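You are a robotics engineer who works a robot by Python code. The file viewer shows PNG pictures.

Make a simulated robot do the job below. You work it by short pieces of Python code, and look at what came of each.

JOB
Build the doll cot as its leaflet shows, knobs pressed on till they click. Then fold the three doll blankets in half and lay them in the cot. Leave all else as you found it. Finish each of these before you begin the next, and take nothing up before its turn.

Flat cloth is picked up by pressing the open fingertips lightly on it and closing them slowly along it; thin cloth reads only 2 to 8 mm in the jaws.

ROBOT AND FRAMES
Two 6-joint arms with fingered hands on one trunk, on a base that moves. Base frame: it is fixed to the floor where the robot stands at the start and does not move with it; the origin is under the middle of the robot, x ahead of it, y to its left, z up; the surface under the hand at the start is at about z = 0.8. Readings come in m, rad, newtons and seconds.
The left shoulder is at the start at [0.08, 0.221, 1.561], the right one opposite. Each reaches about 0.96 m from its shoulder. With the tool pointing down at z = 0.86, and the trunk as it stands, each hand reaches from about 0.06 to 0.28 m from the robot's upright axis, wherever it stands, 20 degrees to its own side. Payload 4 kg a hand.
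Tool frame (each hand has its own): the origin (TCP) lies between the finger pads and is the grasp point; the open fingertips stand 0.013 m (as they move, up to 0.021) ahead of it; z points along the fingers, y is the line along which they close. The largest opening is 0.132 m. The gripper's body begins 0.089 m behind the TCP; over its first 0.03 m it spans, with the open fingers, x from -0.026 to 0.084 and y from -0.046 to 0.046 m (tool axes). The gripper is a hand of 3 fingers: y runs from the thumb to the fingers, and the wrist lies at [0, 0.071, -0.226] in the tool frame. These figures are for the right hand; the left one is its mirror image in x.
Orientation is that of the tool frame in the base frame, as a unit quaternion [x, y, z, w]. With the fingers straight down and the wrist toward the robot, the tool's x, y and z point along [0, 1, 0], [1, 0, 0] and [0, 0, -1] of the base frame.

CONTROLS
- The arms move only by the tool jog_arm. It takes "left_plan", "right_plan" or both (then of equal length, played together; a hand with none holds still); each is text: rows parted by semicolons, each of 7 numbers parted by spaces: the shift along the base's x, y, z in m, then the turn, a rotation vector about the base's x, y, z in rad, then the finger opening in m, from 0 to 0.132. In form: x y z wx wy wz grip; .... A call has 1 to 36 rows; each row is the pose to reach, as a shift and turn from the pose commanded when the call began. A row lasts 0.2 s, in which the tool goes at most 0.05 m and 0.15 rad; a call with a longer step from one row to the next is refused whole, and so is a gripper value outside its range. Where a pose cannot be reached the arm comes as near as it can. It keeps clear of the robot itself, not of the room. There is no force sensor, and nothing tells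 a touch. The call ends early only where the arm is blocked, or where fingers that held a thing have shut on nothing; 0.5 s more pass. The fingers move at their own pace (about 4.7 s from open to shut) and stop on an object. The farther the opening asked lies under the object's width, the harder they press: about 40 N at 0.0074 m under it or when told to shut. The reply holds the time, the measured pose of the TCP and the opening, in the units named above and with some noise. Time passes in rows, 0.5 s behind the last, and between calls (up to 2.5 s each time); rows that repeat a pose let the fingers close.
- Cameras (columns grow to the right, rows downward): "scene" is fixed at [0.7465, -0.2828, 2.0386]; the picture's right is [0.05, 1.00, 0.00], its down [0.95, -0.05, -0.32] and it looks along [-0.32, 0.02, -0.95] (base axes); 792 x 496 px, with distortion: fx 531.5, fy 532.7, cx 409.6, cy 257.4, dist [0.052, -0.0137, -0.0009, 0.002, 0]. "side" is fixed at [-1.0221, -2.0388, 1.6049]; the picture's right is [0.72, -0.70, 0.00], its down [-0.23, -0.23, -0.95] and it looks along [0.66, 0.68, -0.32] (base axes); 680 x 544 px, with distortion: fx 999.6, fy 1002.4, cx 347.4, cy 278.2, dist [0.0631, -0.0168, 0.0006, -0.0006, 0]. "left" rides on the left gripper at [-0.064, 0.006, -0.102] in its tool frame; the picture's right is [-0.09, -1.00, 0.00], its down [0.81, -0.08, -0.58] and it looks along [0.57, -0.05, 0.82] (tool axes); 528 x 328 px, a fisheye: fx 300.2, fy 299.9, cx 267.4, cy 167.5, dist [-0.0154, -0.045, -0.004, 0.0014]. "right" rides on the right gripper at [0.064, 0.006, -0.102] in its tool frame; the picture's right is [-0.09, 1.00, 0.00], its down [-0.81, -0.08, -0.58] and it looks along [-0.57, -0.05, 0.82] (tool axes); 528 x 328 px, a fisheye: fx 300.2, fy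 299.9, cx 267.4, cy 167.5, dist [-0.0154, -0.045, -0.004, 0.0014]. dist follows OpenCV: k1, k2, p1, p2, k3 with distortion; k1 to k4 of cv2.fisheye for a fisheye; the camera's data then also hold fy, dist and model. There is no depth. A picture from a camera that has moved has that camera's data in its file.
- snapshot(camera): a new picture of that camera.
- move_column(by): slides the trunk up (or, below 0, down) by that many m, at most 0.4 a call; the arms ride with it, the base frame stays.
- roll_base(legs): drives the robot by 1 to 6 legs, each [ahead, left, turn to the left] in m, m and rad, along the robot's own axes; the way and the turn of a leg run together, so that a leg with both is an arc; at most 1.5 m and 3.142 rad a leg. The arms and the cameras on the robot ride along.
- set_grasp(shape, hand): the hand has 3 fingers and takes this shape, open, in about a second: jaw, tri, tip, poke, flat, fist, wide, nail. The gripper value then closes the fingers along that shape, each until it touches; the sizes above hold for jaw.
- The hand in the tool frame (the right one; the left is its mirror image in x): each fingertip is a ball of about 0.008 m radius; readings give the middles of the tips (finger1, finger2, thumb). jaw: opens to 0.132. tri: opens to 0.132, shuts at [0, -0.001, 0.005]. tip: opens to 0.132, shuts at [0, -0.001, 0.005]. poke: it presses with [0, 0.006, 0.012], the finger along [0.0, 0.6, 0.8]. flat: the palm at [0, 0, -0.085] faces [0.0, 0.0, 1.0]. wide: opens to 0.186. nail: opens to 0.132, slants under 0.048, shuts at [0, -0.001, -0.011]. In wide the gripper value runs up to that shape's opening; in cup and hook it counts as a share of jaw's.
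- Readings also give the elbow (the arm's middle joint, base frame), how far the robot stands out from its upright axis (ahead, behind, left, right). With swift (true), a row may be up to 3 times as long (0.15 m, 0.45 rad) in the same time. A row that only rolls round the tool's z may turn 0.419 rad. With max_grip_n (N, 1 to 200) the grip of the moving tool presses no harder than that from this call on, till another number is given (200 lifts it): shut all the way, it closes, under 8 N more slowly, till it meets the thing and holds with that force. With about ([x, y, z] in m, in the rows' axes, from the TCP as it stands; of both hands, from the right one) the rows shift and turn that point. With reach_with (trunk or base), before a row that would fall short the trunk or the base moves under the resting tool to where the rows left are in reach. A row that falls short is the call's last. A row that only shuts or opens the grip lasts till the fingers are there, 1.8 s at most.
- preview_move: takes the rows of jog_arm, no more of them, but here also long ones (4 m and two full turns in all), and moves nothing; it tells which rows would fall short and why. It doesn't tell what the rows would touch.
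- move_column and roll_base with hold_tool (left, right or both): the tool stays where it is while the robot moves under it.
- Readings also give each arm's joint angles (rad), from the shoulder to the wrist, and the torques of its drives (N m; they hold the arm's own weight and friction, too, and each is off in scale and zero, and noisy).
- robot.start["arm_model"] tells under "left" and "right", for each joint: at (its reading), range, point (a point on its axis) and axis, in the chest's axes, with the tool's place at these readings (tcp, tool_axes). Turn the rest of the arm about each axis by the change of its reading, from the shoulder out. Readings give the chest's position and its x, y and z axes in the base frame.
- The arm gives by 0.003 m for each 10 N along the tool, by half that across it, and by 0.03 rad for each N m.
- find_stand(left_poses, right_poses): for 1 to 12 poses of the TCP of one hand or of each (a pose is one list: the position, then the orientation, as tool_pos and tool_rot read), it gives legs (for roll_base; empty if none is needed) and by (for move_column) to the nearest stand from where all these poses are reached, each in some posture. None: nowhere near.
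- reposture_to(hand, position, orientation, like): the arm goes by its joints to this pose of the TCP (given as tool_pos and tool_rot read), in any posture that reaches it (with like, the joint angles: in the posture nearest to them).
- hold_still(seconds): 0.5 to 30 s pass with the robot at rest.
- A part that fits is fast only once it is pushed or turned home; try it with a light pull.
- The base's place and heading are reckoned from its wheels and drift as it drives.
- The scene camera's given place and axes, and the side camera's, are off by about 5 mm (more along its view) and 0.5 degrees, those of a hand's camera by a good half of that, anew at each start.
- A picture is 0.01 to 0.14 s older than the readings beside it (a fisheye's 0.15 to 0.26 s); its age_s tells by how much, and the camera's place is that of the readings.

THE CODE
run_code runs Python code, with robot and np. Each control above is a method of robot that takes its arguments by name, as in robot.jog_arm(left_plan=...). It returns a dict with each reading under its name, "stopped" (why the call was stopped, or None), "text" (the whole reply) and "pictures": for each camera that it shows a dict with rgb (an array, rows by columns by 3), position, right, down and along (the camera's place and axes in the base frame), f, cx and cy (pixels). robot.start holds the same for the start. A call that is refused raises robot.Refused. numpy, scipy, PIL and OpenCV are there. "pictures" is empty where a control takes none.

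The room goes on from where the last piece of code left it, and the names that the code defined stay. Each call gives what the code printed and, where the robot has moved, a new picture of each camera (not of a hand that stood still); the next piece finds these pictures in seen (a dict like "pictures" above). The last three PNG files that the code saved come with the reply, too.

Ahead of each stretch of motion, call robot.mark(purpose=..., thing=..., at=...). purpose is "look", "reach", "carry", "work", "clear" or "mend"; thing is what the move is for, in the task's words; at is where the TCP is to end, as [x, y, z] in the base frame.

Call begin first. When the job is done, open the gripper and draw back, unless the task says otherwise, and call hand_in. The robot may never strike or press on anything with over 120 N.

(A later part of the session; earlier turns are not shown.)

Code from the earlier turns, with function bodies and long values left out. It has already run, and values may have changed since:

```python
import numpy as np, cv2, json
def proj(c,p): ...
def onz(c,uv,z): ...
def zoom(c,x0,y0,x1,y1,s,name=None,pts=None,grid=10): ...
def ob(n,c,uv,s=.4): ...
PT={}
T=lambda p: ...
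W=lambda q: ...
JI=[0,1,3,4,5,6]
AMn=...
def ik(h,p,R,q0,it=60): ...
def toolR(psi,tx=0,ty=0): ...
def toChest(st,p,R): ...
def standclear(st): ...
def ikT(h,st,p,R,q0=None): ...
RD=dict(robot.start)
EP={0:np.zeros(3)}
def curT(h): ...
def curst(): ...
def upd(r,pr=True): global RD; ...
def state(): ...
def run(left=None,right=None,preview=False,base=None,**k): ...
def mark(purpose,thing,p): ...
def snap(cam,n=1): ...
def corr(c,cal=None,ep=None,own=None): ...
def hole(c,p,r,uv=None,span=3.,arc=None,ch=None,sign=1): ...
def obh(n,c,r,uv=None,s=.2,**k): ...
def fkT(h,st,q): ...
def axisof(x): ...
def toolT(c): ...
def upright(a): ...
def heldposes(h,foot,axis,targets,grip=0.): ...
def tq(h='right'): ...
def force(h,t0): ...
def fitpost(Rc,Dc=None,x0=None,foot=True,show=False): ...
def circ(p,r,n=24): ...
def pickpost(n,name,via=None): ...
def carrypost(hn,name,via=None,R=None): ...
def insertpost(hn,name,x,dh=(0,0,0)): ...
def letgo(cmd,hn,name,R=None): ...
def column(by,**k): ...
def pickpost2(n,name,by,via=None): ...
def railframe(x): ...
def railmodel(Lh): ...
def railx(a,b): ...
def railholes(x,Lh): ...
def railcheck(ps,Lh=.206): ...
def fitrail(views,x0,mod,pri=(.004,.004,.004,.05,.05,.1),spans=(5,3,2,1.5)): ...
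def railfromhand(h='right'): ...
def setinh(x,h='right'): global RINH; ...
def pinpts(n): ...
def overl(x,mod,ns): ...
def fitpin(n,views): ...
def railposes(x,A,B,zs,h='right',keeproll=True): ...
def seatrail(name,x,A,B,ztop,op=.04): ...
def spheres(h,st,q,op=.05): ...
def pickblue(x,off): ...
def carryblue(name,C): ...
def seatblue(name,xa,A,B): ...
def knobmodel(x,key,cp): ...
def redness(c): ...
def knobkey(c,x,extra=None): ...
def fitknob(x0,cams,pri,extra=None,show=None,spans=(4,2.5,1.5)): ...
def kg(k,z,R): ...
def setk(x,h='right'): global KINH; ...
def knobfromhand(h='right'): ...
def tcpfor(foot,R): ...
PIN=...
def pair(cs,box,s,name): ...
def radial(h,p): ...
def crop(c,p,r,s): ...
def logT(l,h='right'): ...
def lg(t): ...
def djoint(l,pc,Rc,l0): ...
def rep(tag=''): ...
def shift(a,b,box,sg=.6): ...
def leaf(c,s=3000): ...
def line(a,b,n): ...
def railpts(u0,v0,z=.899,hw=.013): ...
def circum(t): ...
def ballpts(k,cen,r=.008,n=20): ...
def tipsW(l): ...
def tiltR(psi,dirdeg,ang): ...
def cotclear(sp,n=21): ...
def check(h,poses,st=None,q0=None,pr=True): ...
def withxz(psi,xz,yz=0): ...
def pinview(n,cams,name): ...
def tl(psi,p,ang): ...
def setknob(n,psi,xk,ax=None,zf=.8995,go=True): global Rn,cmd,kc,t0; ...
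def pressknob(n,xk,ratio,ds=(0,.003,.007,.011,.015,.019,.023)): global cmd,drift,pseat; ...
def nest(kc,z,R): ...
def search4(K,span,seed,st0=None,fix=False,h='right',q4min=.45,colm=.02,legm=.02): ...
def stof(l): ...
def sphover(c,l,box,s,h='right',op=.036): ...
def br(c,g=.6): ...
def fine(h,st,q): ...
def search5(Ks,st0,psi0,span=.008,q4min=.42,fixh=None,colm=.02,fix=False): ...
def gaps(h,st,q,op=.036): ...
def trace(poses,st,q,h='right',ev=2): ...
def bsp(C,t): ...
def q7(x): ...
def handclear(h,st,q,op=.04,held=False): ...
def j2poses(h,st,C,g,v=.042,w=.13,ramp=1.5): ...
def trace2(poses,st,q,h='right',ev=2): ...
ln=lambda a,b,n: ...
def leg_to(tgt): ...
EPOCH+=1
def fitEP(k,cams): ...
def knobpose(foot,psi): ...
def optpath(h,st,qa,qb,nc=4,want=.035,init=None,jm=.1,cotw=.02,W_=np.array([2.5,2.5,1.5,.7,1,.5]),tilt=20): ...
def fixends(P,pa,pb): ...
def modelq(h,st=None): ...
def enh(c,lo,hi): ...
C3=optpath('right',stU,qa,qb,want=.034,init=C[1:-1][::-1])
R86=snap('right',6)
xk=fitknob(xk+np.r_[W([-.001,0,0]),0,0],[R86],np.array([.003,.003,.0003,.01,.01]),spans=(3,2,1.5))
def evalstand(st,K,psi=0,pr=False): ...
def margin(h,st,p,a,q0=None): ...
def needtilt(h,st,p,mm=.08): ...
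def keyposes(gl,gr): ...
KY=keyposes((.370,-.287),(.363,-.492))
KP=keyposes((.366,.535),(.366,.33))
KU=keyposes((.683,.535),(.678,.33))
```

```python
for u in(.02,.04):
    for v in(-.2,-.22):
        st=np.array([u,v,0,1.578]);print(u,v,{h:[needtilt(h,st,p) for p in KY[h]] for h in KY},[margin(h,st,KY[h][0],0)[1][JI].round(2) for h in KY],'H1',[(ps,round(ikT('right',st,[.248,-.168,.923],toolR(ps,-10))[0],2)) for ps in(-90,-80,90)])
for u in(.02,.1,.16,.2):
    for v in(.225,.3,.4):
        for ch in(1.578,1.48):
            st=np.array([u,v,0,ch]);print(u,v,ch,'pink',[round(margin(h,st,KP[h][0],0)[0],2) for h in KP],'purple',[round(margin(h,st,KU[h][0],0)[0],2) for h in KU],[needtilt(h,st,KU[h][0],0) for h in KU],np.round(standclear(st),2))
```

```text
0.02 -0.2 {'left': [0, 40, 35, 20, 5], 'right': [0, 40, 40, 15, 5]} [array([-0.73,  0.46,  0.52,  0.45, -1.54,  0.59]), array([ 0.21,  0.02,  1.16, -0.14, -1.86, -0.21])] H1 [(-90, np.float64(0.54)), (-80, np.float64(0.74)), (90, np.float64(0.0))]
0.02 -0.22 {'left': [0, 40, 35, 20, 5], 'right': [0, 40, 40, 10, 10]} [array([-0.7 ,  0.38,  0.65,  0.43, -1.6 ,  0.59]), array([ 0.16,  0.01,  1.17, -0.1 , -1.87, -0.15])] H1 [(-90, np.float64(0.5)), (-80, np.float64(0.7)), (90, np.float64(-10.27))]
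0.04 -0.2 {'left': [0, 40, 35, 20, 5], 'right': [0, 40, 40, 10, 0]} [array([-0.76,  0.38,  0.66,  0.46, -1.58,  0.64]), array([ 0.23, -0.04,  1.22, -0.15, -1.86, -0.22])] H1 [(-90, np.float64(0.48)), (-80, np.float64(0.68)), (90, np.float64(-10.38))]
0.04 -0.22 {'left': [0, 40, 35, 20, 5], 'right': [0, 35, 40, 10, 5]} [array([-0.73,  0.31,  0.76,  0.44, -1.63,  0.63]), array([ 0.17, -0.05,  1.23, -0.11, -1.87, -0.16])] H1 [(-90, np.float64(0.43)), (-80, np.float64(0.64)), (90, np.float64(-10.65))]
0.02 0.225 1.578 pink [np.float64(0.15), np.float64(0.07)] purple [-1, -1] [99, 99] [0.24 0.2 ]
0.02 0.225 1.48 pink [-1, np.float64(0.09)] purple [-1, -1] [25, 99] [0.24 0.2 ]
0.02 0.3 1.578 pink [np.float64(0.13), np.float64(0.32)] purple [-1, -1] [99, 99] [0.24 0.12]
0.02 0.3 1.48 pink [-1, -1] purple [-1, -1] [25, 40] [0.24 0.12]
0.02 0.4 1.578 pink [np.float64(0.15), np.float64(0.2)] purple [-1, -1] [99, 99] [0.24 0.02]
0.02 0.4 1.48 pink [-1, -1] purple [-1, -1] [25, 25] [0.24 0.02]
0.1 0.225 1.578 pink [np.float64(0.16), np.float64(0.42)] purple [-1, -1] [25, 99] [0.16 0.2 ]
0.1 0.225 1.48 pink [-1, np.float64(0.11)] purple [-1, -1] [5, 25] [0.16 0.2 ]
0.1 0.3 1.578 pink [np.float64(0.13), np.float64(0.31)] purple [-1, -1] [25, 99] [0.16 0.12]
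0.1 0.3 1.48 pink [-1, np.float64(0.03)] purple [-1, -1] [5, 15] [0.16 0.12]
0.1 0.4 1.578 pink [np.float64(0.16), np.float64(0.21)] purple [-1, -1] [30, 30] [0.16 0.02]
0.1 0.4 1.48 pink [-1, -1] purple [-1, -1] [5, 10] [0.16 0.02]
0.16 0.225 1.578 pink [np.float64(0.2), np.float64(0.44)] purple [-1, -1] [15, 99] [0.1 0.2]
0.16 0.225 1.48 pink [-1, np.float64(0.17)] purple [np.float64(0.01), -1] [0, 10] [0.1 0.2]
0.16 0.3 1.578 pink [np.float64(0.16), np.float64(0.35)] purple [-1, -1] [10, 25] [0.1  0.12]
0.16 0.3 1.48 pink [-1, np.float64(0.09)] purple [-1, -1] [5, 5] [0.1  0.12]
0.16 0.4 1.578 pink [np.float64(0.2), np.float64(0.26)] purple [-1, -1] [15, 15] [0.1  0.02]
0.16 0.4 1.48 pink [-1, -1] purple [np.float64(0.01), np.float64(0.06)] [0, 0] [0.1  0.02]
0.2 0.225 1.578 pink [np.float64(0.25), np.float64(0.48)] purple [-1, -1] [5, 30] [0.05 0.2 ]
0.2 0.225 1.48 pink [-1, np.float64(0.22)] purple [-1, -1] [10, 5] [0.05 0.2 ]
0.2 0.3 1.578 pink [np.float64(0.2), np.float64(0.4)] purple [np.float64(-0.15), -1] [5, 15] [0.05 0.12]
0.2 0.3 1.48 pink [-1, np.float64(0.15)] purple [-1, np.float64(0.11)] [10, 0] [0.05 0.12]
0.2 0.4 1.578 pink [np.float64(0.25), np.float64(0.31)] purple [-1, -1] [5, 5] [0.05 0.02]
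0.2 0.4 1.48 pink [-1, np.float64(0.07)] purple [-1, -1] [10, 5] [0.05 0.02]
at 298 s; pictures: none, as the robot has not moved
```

```python
KINH=(KINH[0],np.array([0,.195,-.9808]))
SY=np.array([.03,-.205,0.])
pF,RF=knobpose([.2485,-.170,.900],-88)
mark('carry','knob',pF)
column(1.578-curst()[3])
stU=curst();pH,RH_=knobpose([.2485,-.170,.940],-88)
pc,Rc=toChest(np.r_[SY,stU[3]],pH,RH_);sc,qb,e=ikT('right',np.r_[SY,stU[3]],pH,RH_);print(qb[JI],sc,fkT('right',stU,qb)[0])
qa=modelq('right')
C4=optpath('right',stU,qa,qb,want=.034,init=C3[1:-1][::-1]);P=j2poses('right',stU,C4,0.,ramp=2.5);qe=trace2(P,stU,qa);run(right=P,preview=True)
print(RD['right_fingertips'])
```

```text
t 299.5 stand [ 0.1834 -0.1518  0.4498  1.5781]
  left [0.5243 0.5199 1.3389] psi -172.4 xz 20.2 yz -0.0 op 0.1319 q [ 0.609  0.826  1.48   0.803 -1.927  2.786]
  right [ 0.8999 -0.3345  0.9203] psi 6.0 xz -0.1 yz 10.7 op 0.0153 q [ 0.475  0.71   0.482 -0.063 -1.696 -0.122]
[-1.0192 -0.2868  1.9408  0.2889 -1.2384  2.5189] 0.48305482584644155 [ 0.3636 -0.0199  0.964 ]
0 [ 0.899 -0.33   0.916] psi 4.7 xz -0.1 yz 11.2 [ 0.47  0.76  0.35 -0.05 -1.62 -0.09] e0.000 m0.32 leaf 0.050 wall 0.009 cot 0.367
2 [ 0.892 -0.292  0.89 ] psi -6.3 xz 0.2 yz 15.0 [ 0.41  0.69  0.41  0.07 -1.53  0.13] e0.000 m0.38 leaf 0.040 wall 0.031 cot 0.337
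4 [ 0.895 -0.24   0.886] psi -20.8 xz 2.1 yz 18.2 [ 0.32  0.62  0.52  0.2  -1.47  0.42] e0.000 m0.48 leaf 0.032 wall 0.036 cot 0.310
6 [ 0.904 -0.169  0.914] psi -34.6 xz 5.5 yz 19.0 [ 0.21  0.59  0.67  0.33 -1.46  0.72] e0.000 m0.54 leaf 0.035 wall 0.030 cot 0.300
8 [ 0.905 -0.1    0.957] psi -42.9 xz 8.5 yz 17.9 [ 0.11  0.57  0.83  0.41 -1.49  0.96] e0.000 m0.52 leaf 0.034 wall 0.030 cot 0.302
10 [ 0.888 -0.033  0.999] psi -47.5 xz 10.8 yz 16.2 [-0.    0.55  0.98  0.45 -1.52  1.17] e0.000 m0.49 leaf 0.034 wall 0.048 cot 0.303
12 [0.844 0.028 1.026] psi -50.1 xz 12.1 yz 15.2 [-0.13  0.5   1.15  0.46 -1.53  1.36] e0.000 m0.48 leaf 0.045 wall 0.093 cot 0.288
14 [0.775 0.07  1.029] psi -51.4 xz 12.6 yz 15.4 [-0.27  0.4   1.31  0.43 -1.51  1.53] e0.000 m0.50 leaf 0.043 wall 0.162 cot 0.260
16 [0.697 0.086 1.015] psi -52.5 xz 12.3 yz 16.3 [-0.41  0.28  1.45  0.38 -1.47  1.68] e0.000 m0.54 leaf 0.080 wall 0.240 cot 0.187
18 [0.618 0.08  0.997] psi -54.5 xz 11.1 yz 16.9 [-0.55  0.14  1.58  0.32 -1.42  1.85] e0.000 m0.58 leaf 0.118 wall 0.317 cot 0.115
20 [0.54  0.06  0.983] psi -57.5 xz 9.0 yz 16.6 [-0.68  0.02  1.7   0.28 -1.38  2.05] e0.000 m0.62 leaf 0.158 wall 0.387 cot 0.047
22 [0.465 0.031 0.972] psi -60.4 xz 5.9 yz 15.2 [-0.82 -0.11  1.8   0.26 -1.34  2.26] e0.000 m0.67 leaf 0.208 wall 0.453 cot 0.019
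24 [ 0.392 -0.005  0.965] psi -62.1 xz 1.9 yz 12.6 [-0.96 -0.24  1.9   0.27 -1.27  2.45] e0.000 m0.55 leaf 0.265 wall 0.515 cot 0.012
26 [ 0.364 -0.02   0.964] psi -62.2 xz -0.0 yz 11.2 [-1.02 -0.29  1.94  0.29 -1.24  2.52] e0.000 m0.48 leaf 0.288 wall 0.539 cot 0.011
every row is in reach
[[0.0115, 0.0177, 0.0059], [-0.0121, 0.018, 0.0045], [0.0002, -0.0138, 0.0038]]
at 300 s; pictures: scene, right, left, side
```

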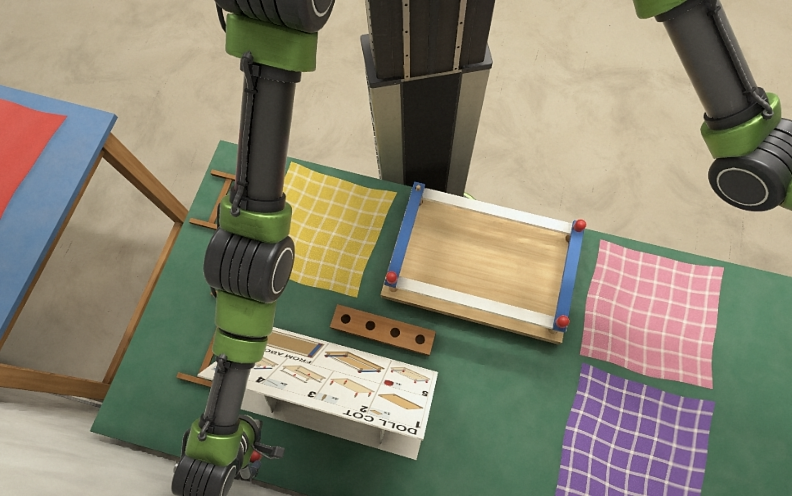

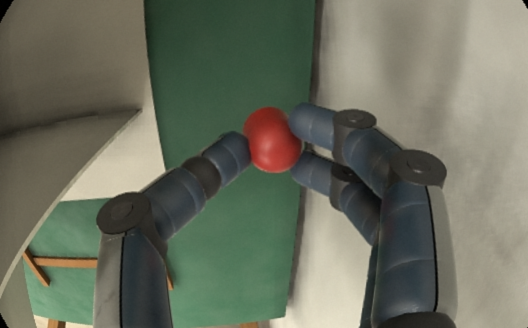

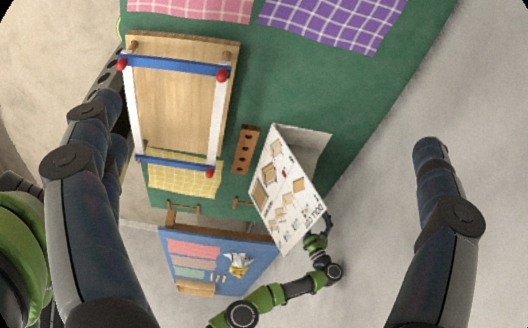

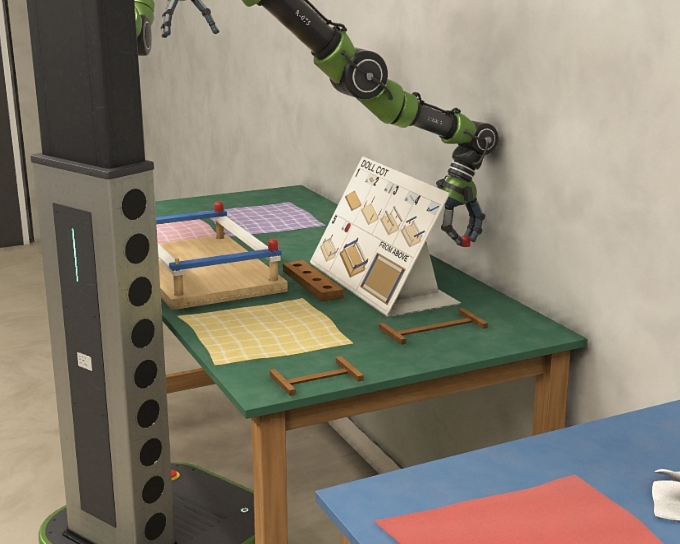

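```python
P=[(np.r_[p[:2],max(p[2],.918)],R,g) for p,R,g in P]
q=qa;worst=[9,9]
for p,R,g in P:
    q,e=ik('right',*toChest(stU,p,R),q);l,w,c=handclear('right',stU,q);worst=[min(worst[0],l.min()),min(worst[1],w.min())]
print(worst)
if worst[0]>.018:
    run(right=P)
    if RD['right_opening']>.012:
        r=upd(robot.roll_base(legs=[leg_to(SY)]));EPOCH+=1;EP[EPOCH]=np.array(EP[EPOCH-1]).copy()
```

```text
[np.float64(0.02934363466259244), np.float64(0.009043362668486411)]
t 306.1 stand [ 0.1805 -0.1514  0.4498  1.5781]
  left [0.5235 0.5207 1.3392] psi -172.4 xz 20.2 yz -0.0 op 0.1319 q [ 0.606  0.827  1.475  0.799 -1.925  2.786]
  right [ 0.3621 -0.02    0.9654] psi -62.2 xz -0.2 yz 11.2 op 0.0149 q [-1.023 -0.283  1.946  0.286 -1.244  2.527]
t 308.5 stand [ 0.0293 -0.2065  0.0002  1.5781]
  left [0.6303 0.2499 1.3404] psi 162.0 xz 20.2 yz -0.1 op 0.1319 q [ 0.607  0.827  1.477  0.799 -1.925  2.786]
  right [ 0.251  -0.1673  0.9653] psi -87.9 xz -0.3 yz 11.2 op 0.0149 q [-1.023 -0.284  1.946  0.286 -1.244  2.524]
at 308 s; pictures: scene, right, left, side
```

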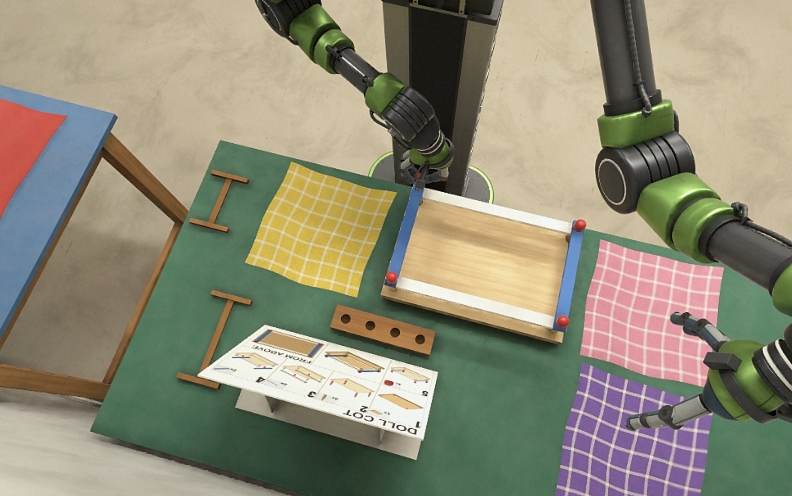

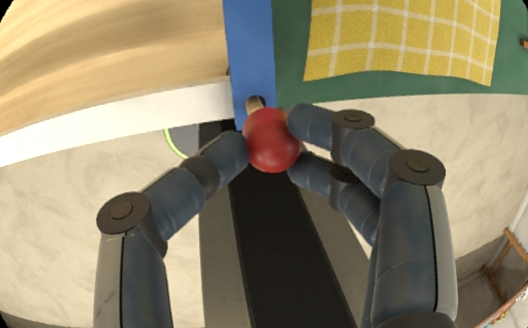

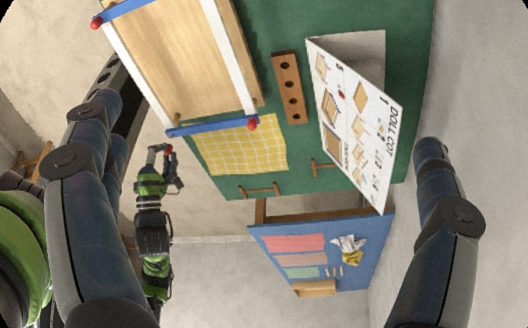

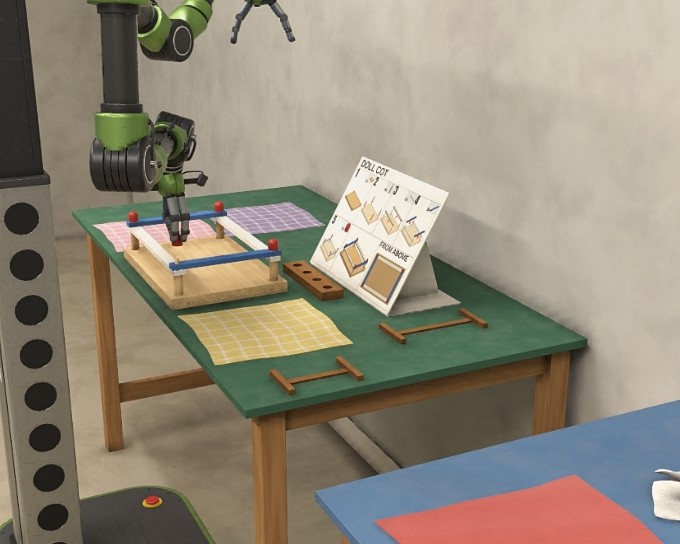

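```python
R87=snap('right',6);L87=snap('left',6);S87=snap('scene',6);D87=snap('side',6)
names=['Bc1','Bc2','Y1','Y2','Y3','RH0','RH1','RH2','RH3','Lf1'];pp=np.array([PT[n] for n in names]+[W(PIN['H1'])])
cR=corr(R87);cL=corr(L87)
zoom(cR,215,50,515,150,5,'a.png',pts=proj(cR,pp));zoom(cL,150,40,410,220,6,'b.png',pts=proj(cL,pp));pinview('H1',[R87,S87,D87],'c.png')
```

```text
at 308 s; pictures: a.png, b.png, c.png
```

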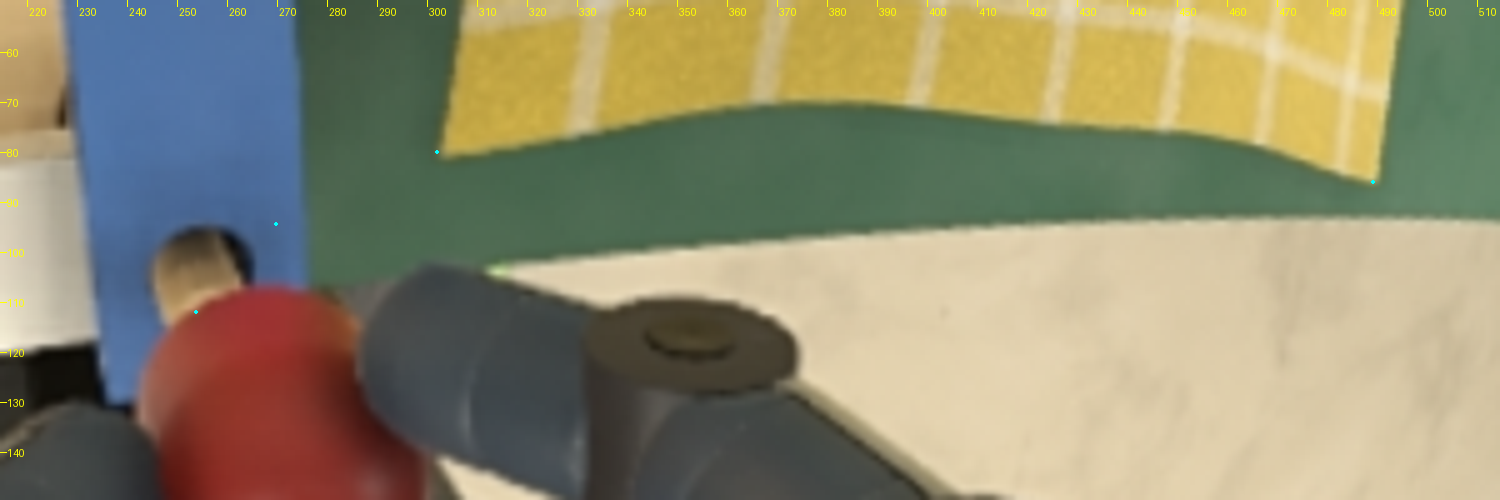

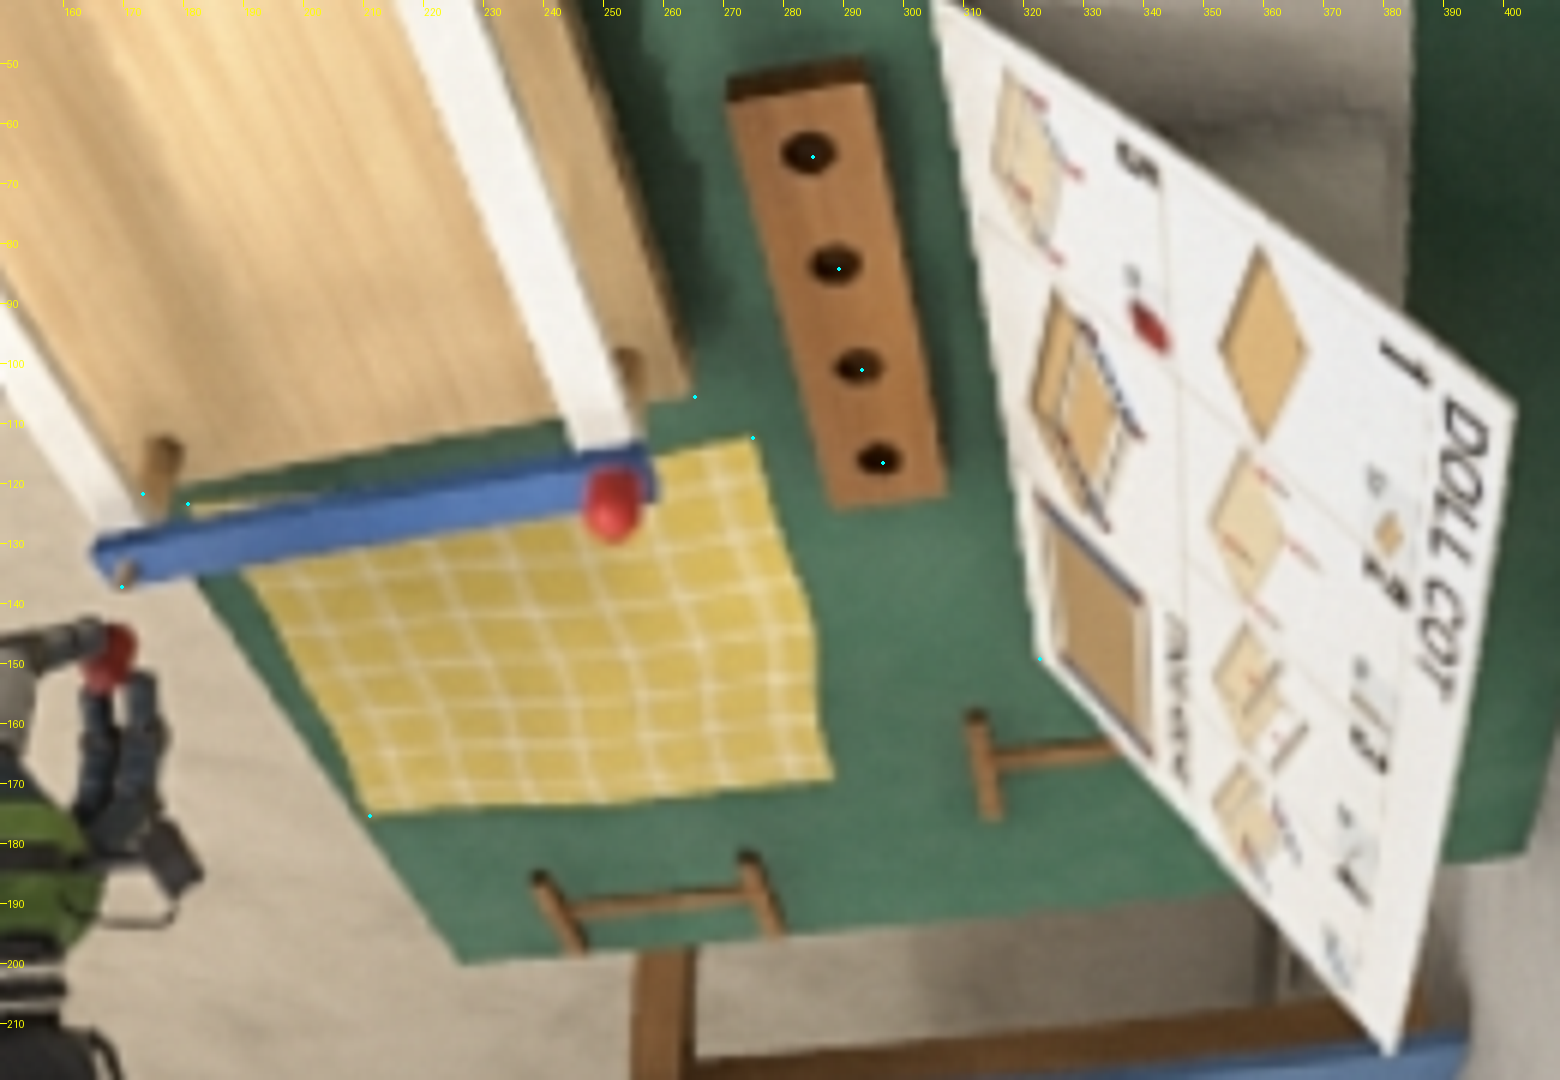

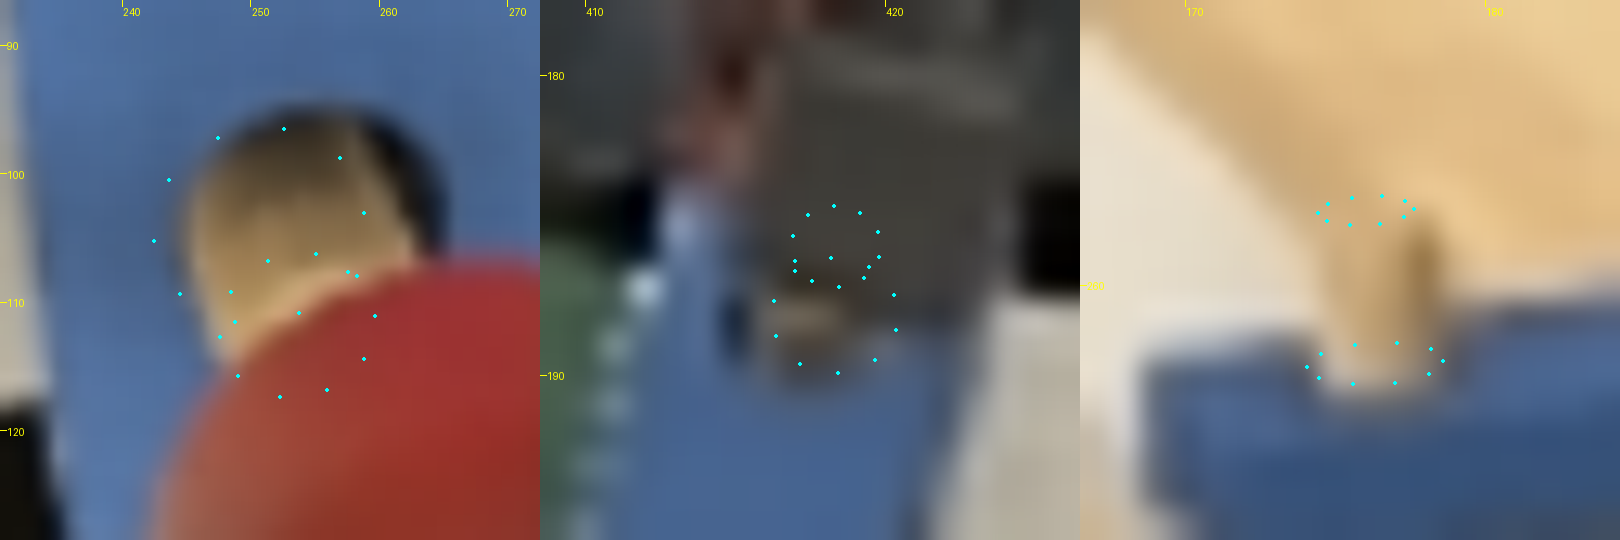

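```python
for i in range(4): obh('RH%d'%i,L87,.0100,span=1.5,s=.25)
for n,uv in dict(Y1=(302.7,80.7),Y3=(490.,86.)).items(): ob(n,R87,uv,.6)
for n,uv in dict(Y2=(274.8,112.),Y3=(210.8,175.3),Bc2=(265.3,104.8),Lf1=(322.2,149.)).items(): ob(n,L87,uv,.5)
fitEP(3,[R87,L87]);state()
u,r,rms,ph=hole(R87,W([.2485,-.172,.898]),.006,span=3.,arc=lambda e:e[1]<106,ch=[-1,0,1]);print('rail hole',T(ph).round(4),2*r,rms)
cR=corr(R87);print('sides',T(onz(cR,[[245.2,105],[260.3,100.5]],.899)),'top edge',T(onz(cR,[[248.3,113.5],[262.3,105.5],[254,107.5]],.909)))
kh=knobfromhand();print(T(kh[:3]))
xk=fitknob(kh,[R87,D87,S87,L87],np.array([.002,.002,.0006,.012,.012]),show='a.png');print(T(xk[:3]).round(4),T(axisof(xk)))
```

```text
RH0 left [296.11 116.13] dia 0.0201 rms 0.0004 [-0.0012  0.0026  0.    ]
RH1 left [292.83 100.58] dia 0.0207 rms 0.0004 [-0.0004  0.0025  0.    ]
RH2 left [288.9   83.69] dia 0.0211 rms 0.0003 [-0.0009  0.0022  0.    ]
RH3 left [284.35  65.02] dia 0.0214 rms 0.0003 [-0.0012  0.0021  0.    ]
EP [-0.0041 -0.0011  0.0016] sd [0.0009 0.0008 0.0019]
[('RH0', [0.2, 0.0]), ('RH1', [-0.1, 0.1]), ('RH2', [-0.0, 0.0]), ('RH3', [-0.0, 0.0]), ('Y1', [-0.2, -0.0]), ('Y3', [-0.6, -0.1]), ('Y2', [-0.1, 0.1]), ('Y3', [0.4, -0.1]), ('Bc2', [-0.4, 0.3]), ('Lf1', [0.5, -0.2])]
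t 308.5 stand [ 0.0301 -0.2057 -0.0029  1.5781]
  left [0.6326 0.2487 1.3404] psi 161.8 xz 20.2 yz -0.1 op 0.1319 q [ 0.607  0.827  1.477  0.799 -1.925  2.786]
  right [ 0.252  -0.1673  0.9653] psi -88.1 xz -0.3 yz 11.2 op 0.0149 q [-1.023 -0.284  1.946  0.286 -1.244  2.524]
rail hole [ 0.2481 -0.172   0.898 ] 0.012136192301979504 0.0001672992521823928
sides [[ 0.2488 -0.1661  0.899 ]
 [ 0.2505 -0.1755  0.899 ]] top edge [[ 0.2475 -0.1665  0.909 ]
 [ 0.2513 -0.175   0.909 ]
 [ 0.2508 -0.1701  0.909 ]]
[ 0.2507 -0.1727  0.9413]
fit [ 0.1865 -0.2411  0.9405  0.0125  0.0051] sd [0.0001 0.0001 0.0003 0.0141 0.0082] med res 0.87 163
[ 0.2521 -0.1714  0.9405] [0.0103 0.0088 0.9999]
at 308 s; pictures: a.png
```

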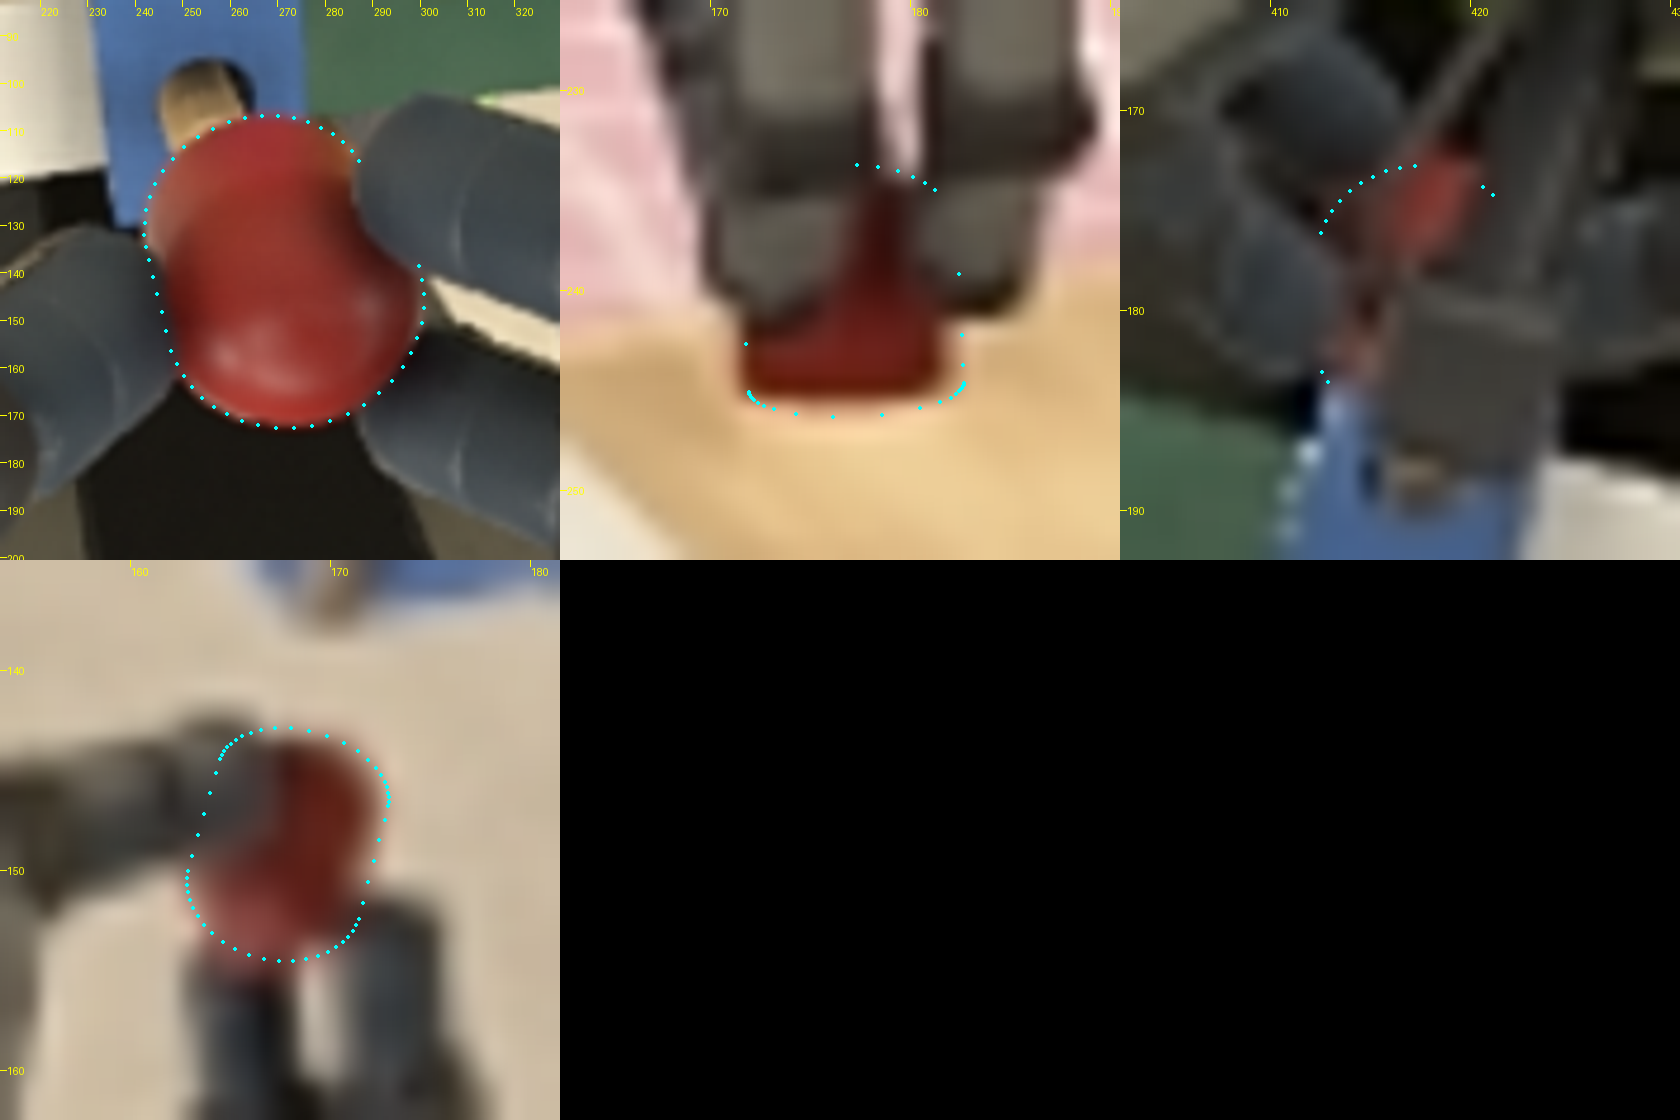

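```python
foot=np.array([.2510,-.1715,.9410]);ax=np.array([.005,.004,1.]);ax/=np.linalg.norm(ax);PH1=np.array([.2487,-.1709])
t0=tq()
P=heldposes('right',foot,ax,[np.r_[PH1,z] for z in(.936,.927,.919,.914,.910,.907,.904,.901,.8993)])
run(right=P);cmd=P[-1][:2];pseat=curT('right')[0];rep('seat')
D88=snap('side',8);R88=snap('right',6)
pair([D87,D88],(158,228,200,298),12,'a.png');pair([R87,R88],(210,70,340,200),5,'b.png')
```

```text
t 310.9 stand [ 0.0322 -0.2051 -0.003   1.5781]
  left [0.6347 0.2491 1.3393] psi 161.6 xz 20.2 yz 0.0 op 0.1319 q [ 0.606  0.827  1.475  0.799 -1.925  2.786]
  right [ 0.2509 -0.1662  0.9244] psi -88.3 xz 0.2 yz 11.1 op 0.0151 q [-1.035 -0.281  1.824  0.29  -1.122  2.499]
seat dev [0.0013 0.0006 0.0008] rel [0. 0. 0.] F [ 0.  -0.   3.4] [-0.66 -2.28 -0.73 -0.14  0.01  0.07] [[0.012, 0.0165, 0.0045], [-0.0124, 0.0168, 0.0045], [0.0002, -0.0159, 0.0037]]
at 311 s; pictures: scene, right, side, a.png, b.png
```

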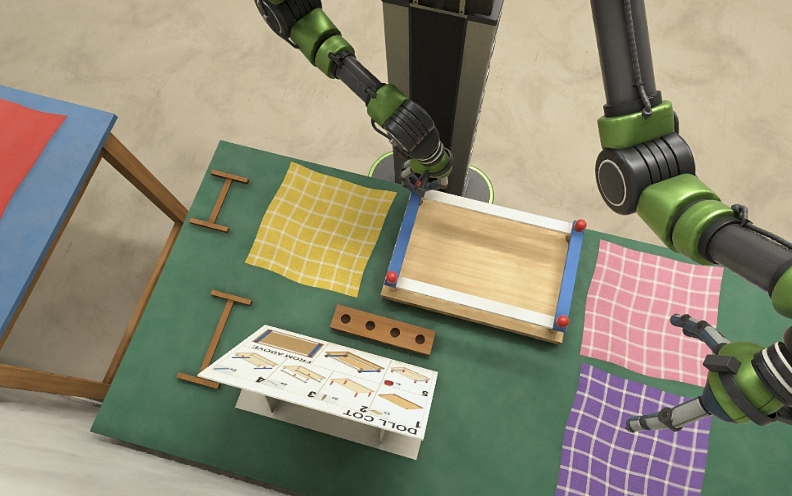

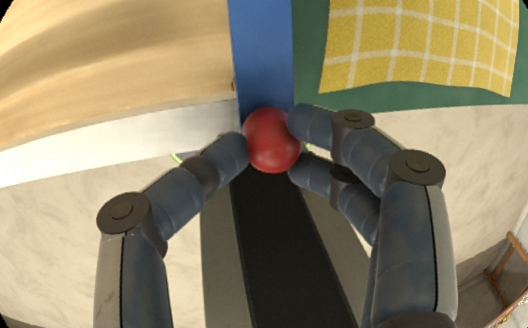

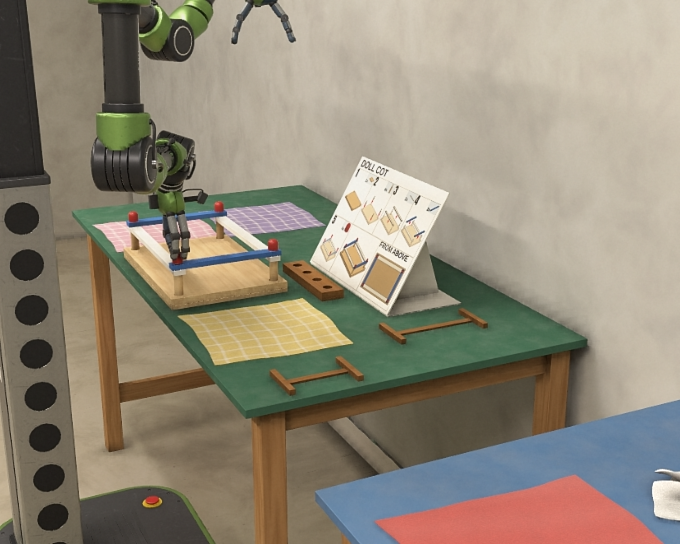

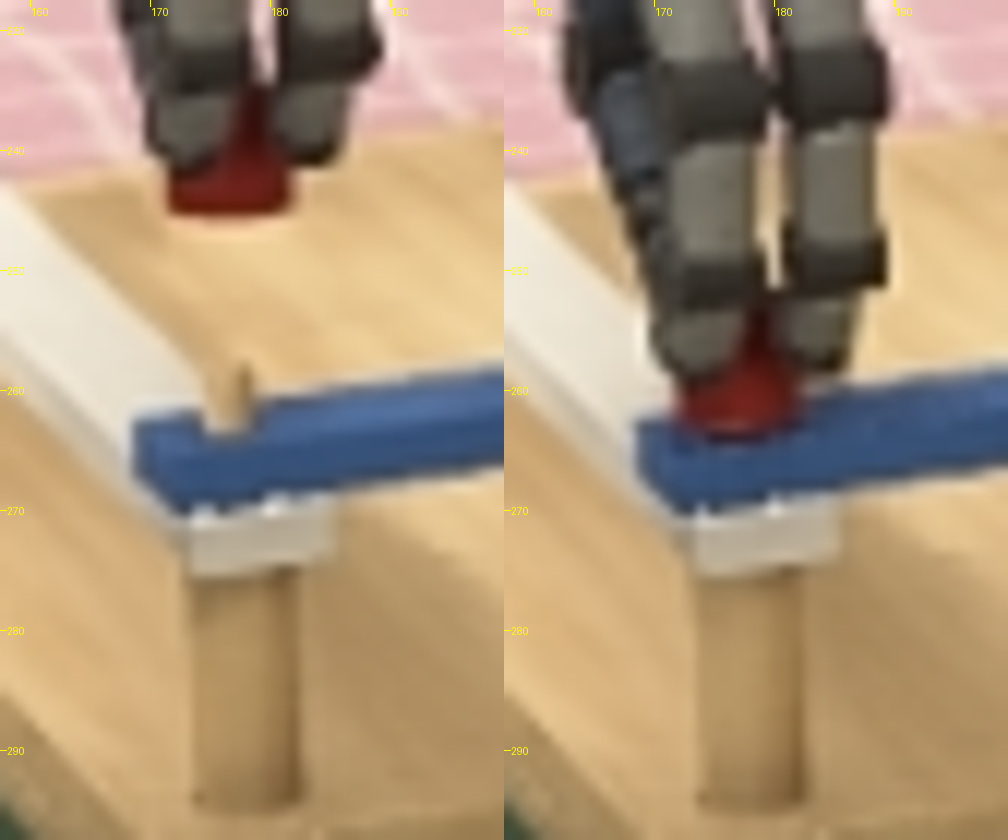

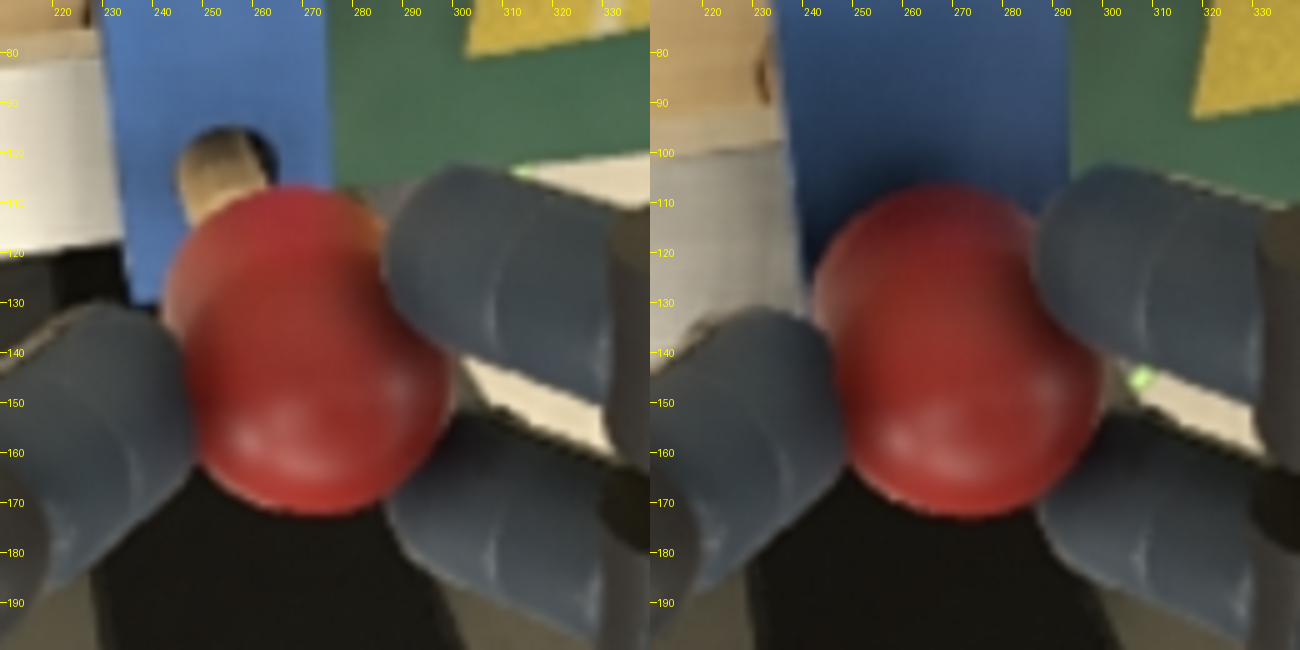

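```python
mark('work','knob',pseat-[0,0,.003])
p1,R1=cmd;t0=tq();rd,_=radial('right',p1)
P=[(p1-np.array([0,0,d])-rd*.15*max(0,d-.003),R1,0.) for d in(0,.001,.004,.007,.010,.0125,.0145)]
run(right=P,base={'right':cmd},max_grip_n=40);cmd=P[-1][:2];rep('press')
D89=snap('side',8);R89=snap('right',6);print(shift(D88,D89,(168,268,188,290)))
pair([D88,D89],(158,228,200,298),12,'a.png');pair([R88,R89],(210,70,340,200),5,'b.png')
```

```text
t 312.6 stand [ 0.0309 -0.2053 -0.003   1.5784]
  left [0.634  0.2491 1.3393] psi 161.7 xz 20.2 yz -0.1 op 0.1319 q [ 0.606  0.827  1.471  0.799 -1.923  2.784]
  right [ 0.2508 -0.1648  0.9188] psi -88.3 xz 0.4 yz 11.1 op 0.0189 q [-1.037 -0.276  1.801  0.29  -1.103  2.496]
press dev [0.0021 0.0035 0.0097] rel [-0.      0.0014 -0.0056] F [ 0.1 -0.5 24.2] [-0.39 -5.88 -8.99 -0.26 -0.49  0.06] [[0.0121, 0.0177, 0.0048], [-0.0117, 0.019, 0.0039], [0.0001, -0.0105, 0.0016]]
[0.09 0.06]
at 313 s; pictures: scene, right, side, a.png, b.png
```

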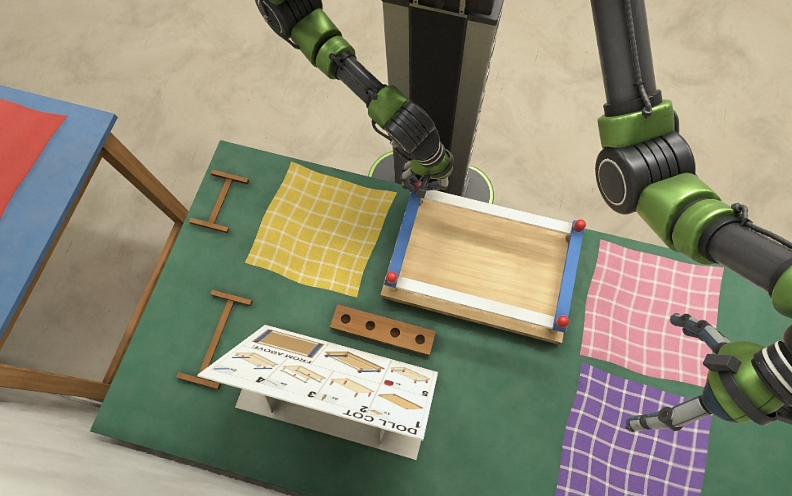

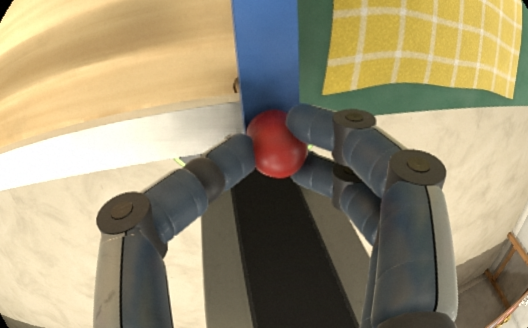

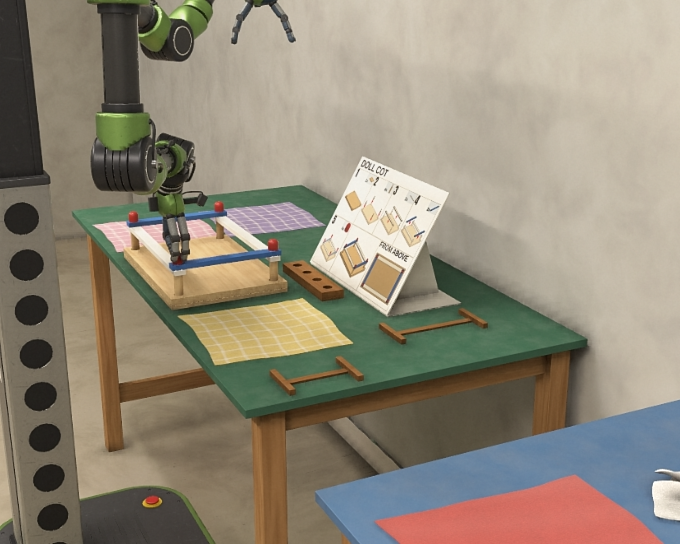

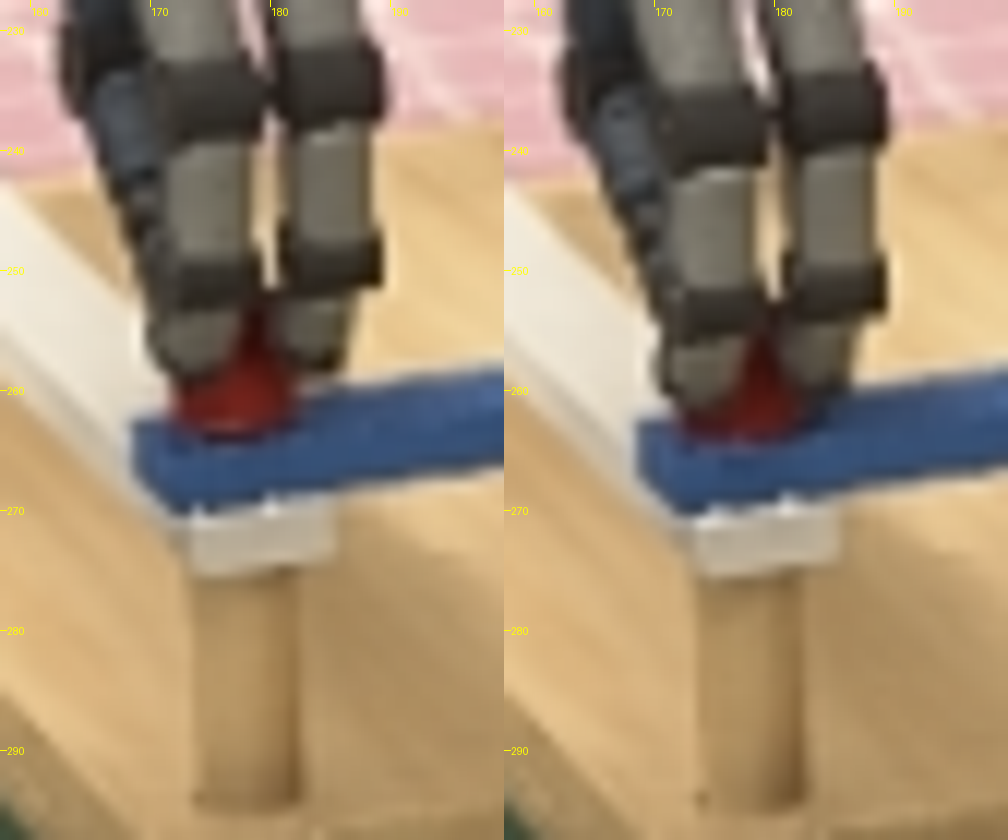

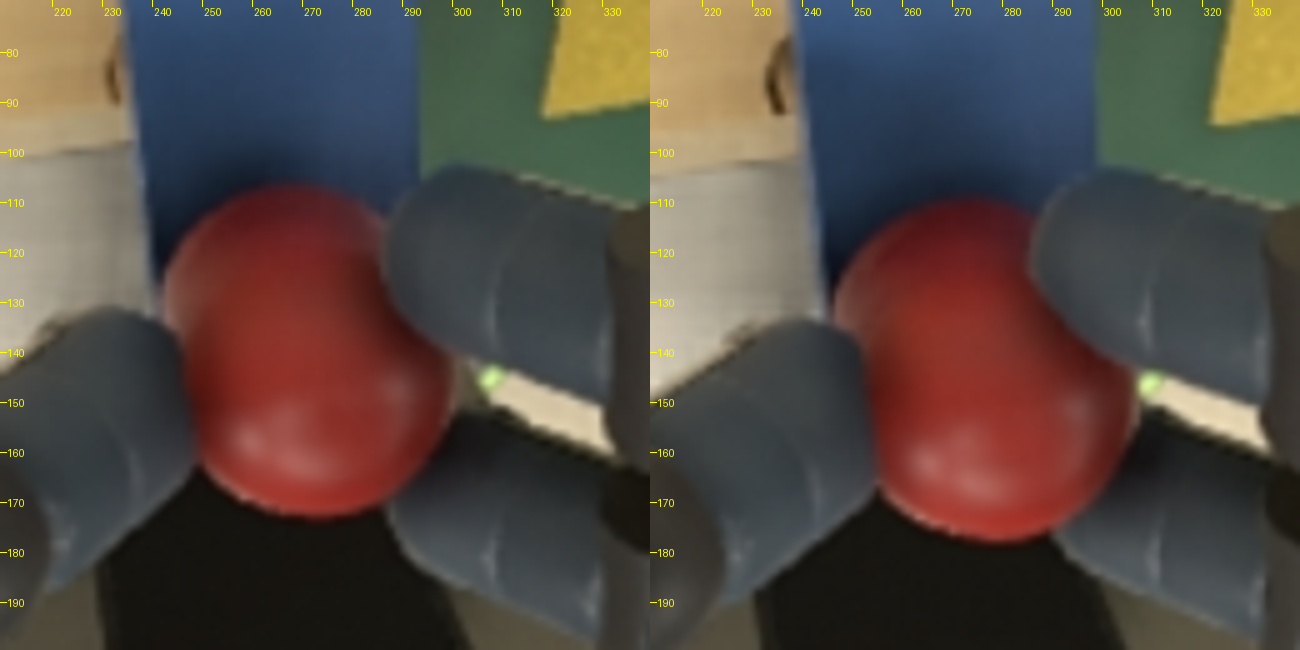

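```python
p2,R1=cmd;pz=np.array([p1[0],p1[1],0])
P=[(p2-[0,0,.0015],R1,0.),(p2-[0,0,.0015],R1,0.)]+[(p2*(1-f)*[1,1,0]+pz*f+[0,0,z],R1,0.) for f,z in((.3,.912),(.7,.917),(1,.920),(1,.922),(1,.924),(1,.925))]
run(right=P,base={'right':cmd});cmd=P[-1][:2];rep('pull')
D90=snap('side',8);R90=snap('right',6);print('rails',shift(D88,D90,(186,256,205,272)),'white end',shift(D88,D90,(168,266,188,278)))
pair([D88,D90],(158,228,200,298),12,'a.png');pair([R88,R90],(210,70,340,200),5,'b.png')
```

```text
t 314.6 stand [ 0.0325 -0.2045 -0.0029  1.578 ]
  left [0.6348 0.2496 1.3395] psi 161.6 xz 20.2 yz 0.0 op 0.1319 q [ 0.606  0.829  1.475  0.799 -1.925  2.786]
  right [ 0.2512 -0.1661  0.924 ] psi -88.3 xz 0.1 yz 11.1 op 0.0185 q [-1.033 -0.281  1.824  0.291 -1.122  2.498]
pull dev [ 0.0017  0.0007 -0.001 ] rel [ 0.0004  0.0001 -0.0004] F [ 0.3  3.1 -6.6] [ 0.8   1.07  1.22 -0.16 -0.56 -0.04] [[0.0121, 0.0177, 0.0048], [-0.011, 0.0195, 0.0042], [0.0001, -0.0105, 0.0016]]
rails [ 0.68 -1.35] white end [ 0.19 -1.58]
at 315 s; pictures: scene, right, side, a.png, b.png
```

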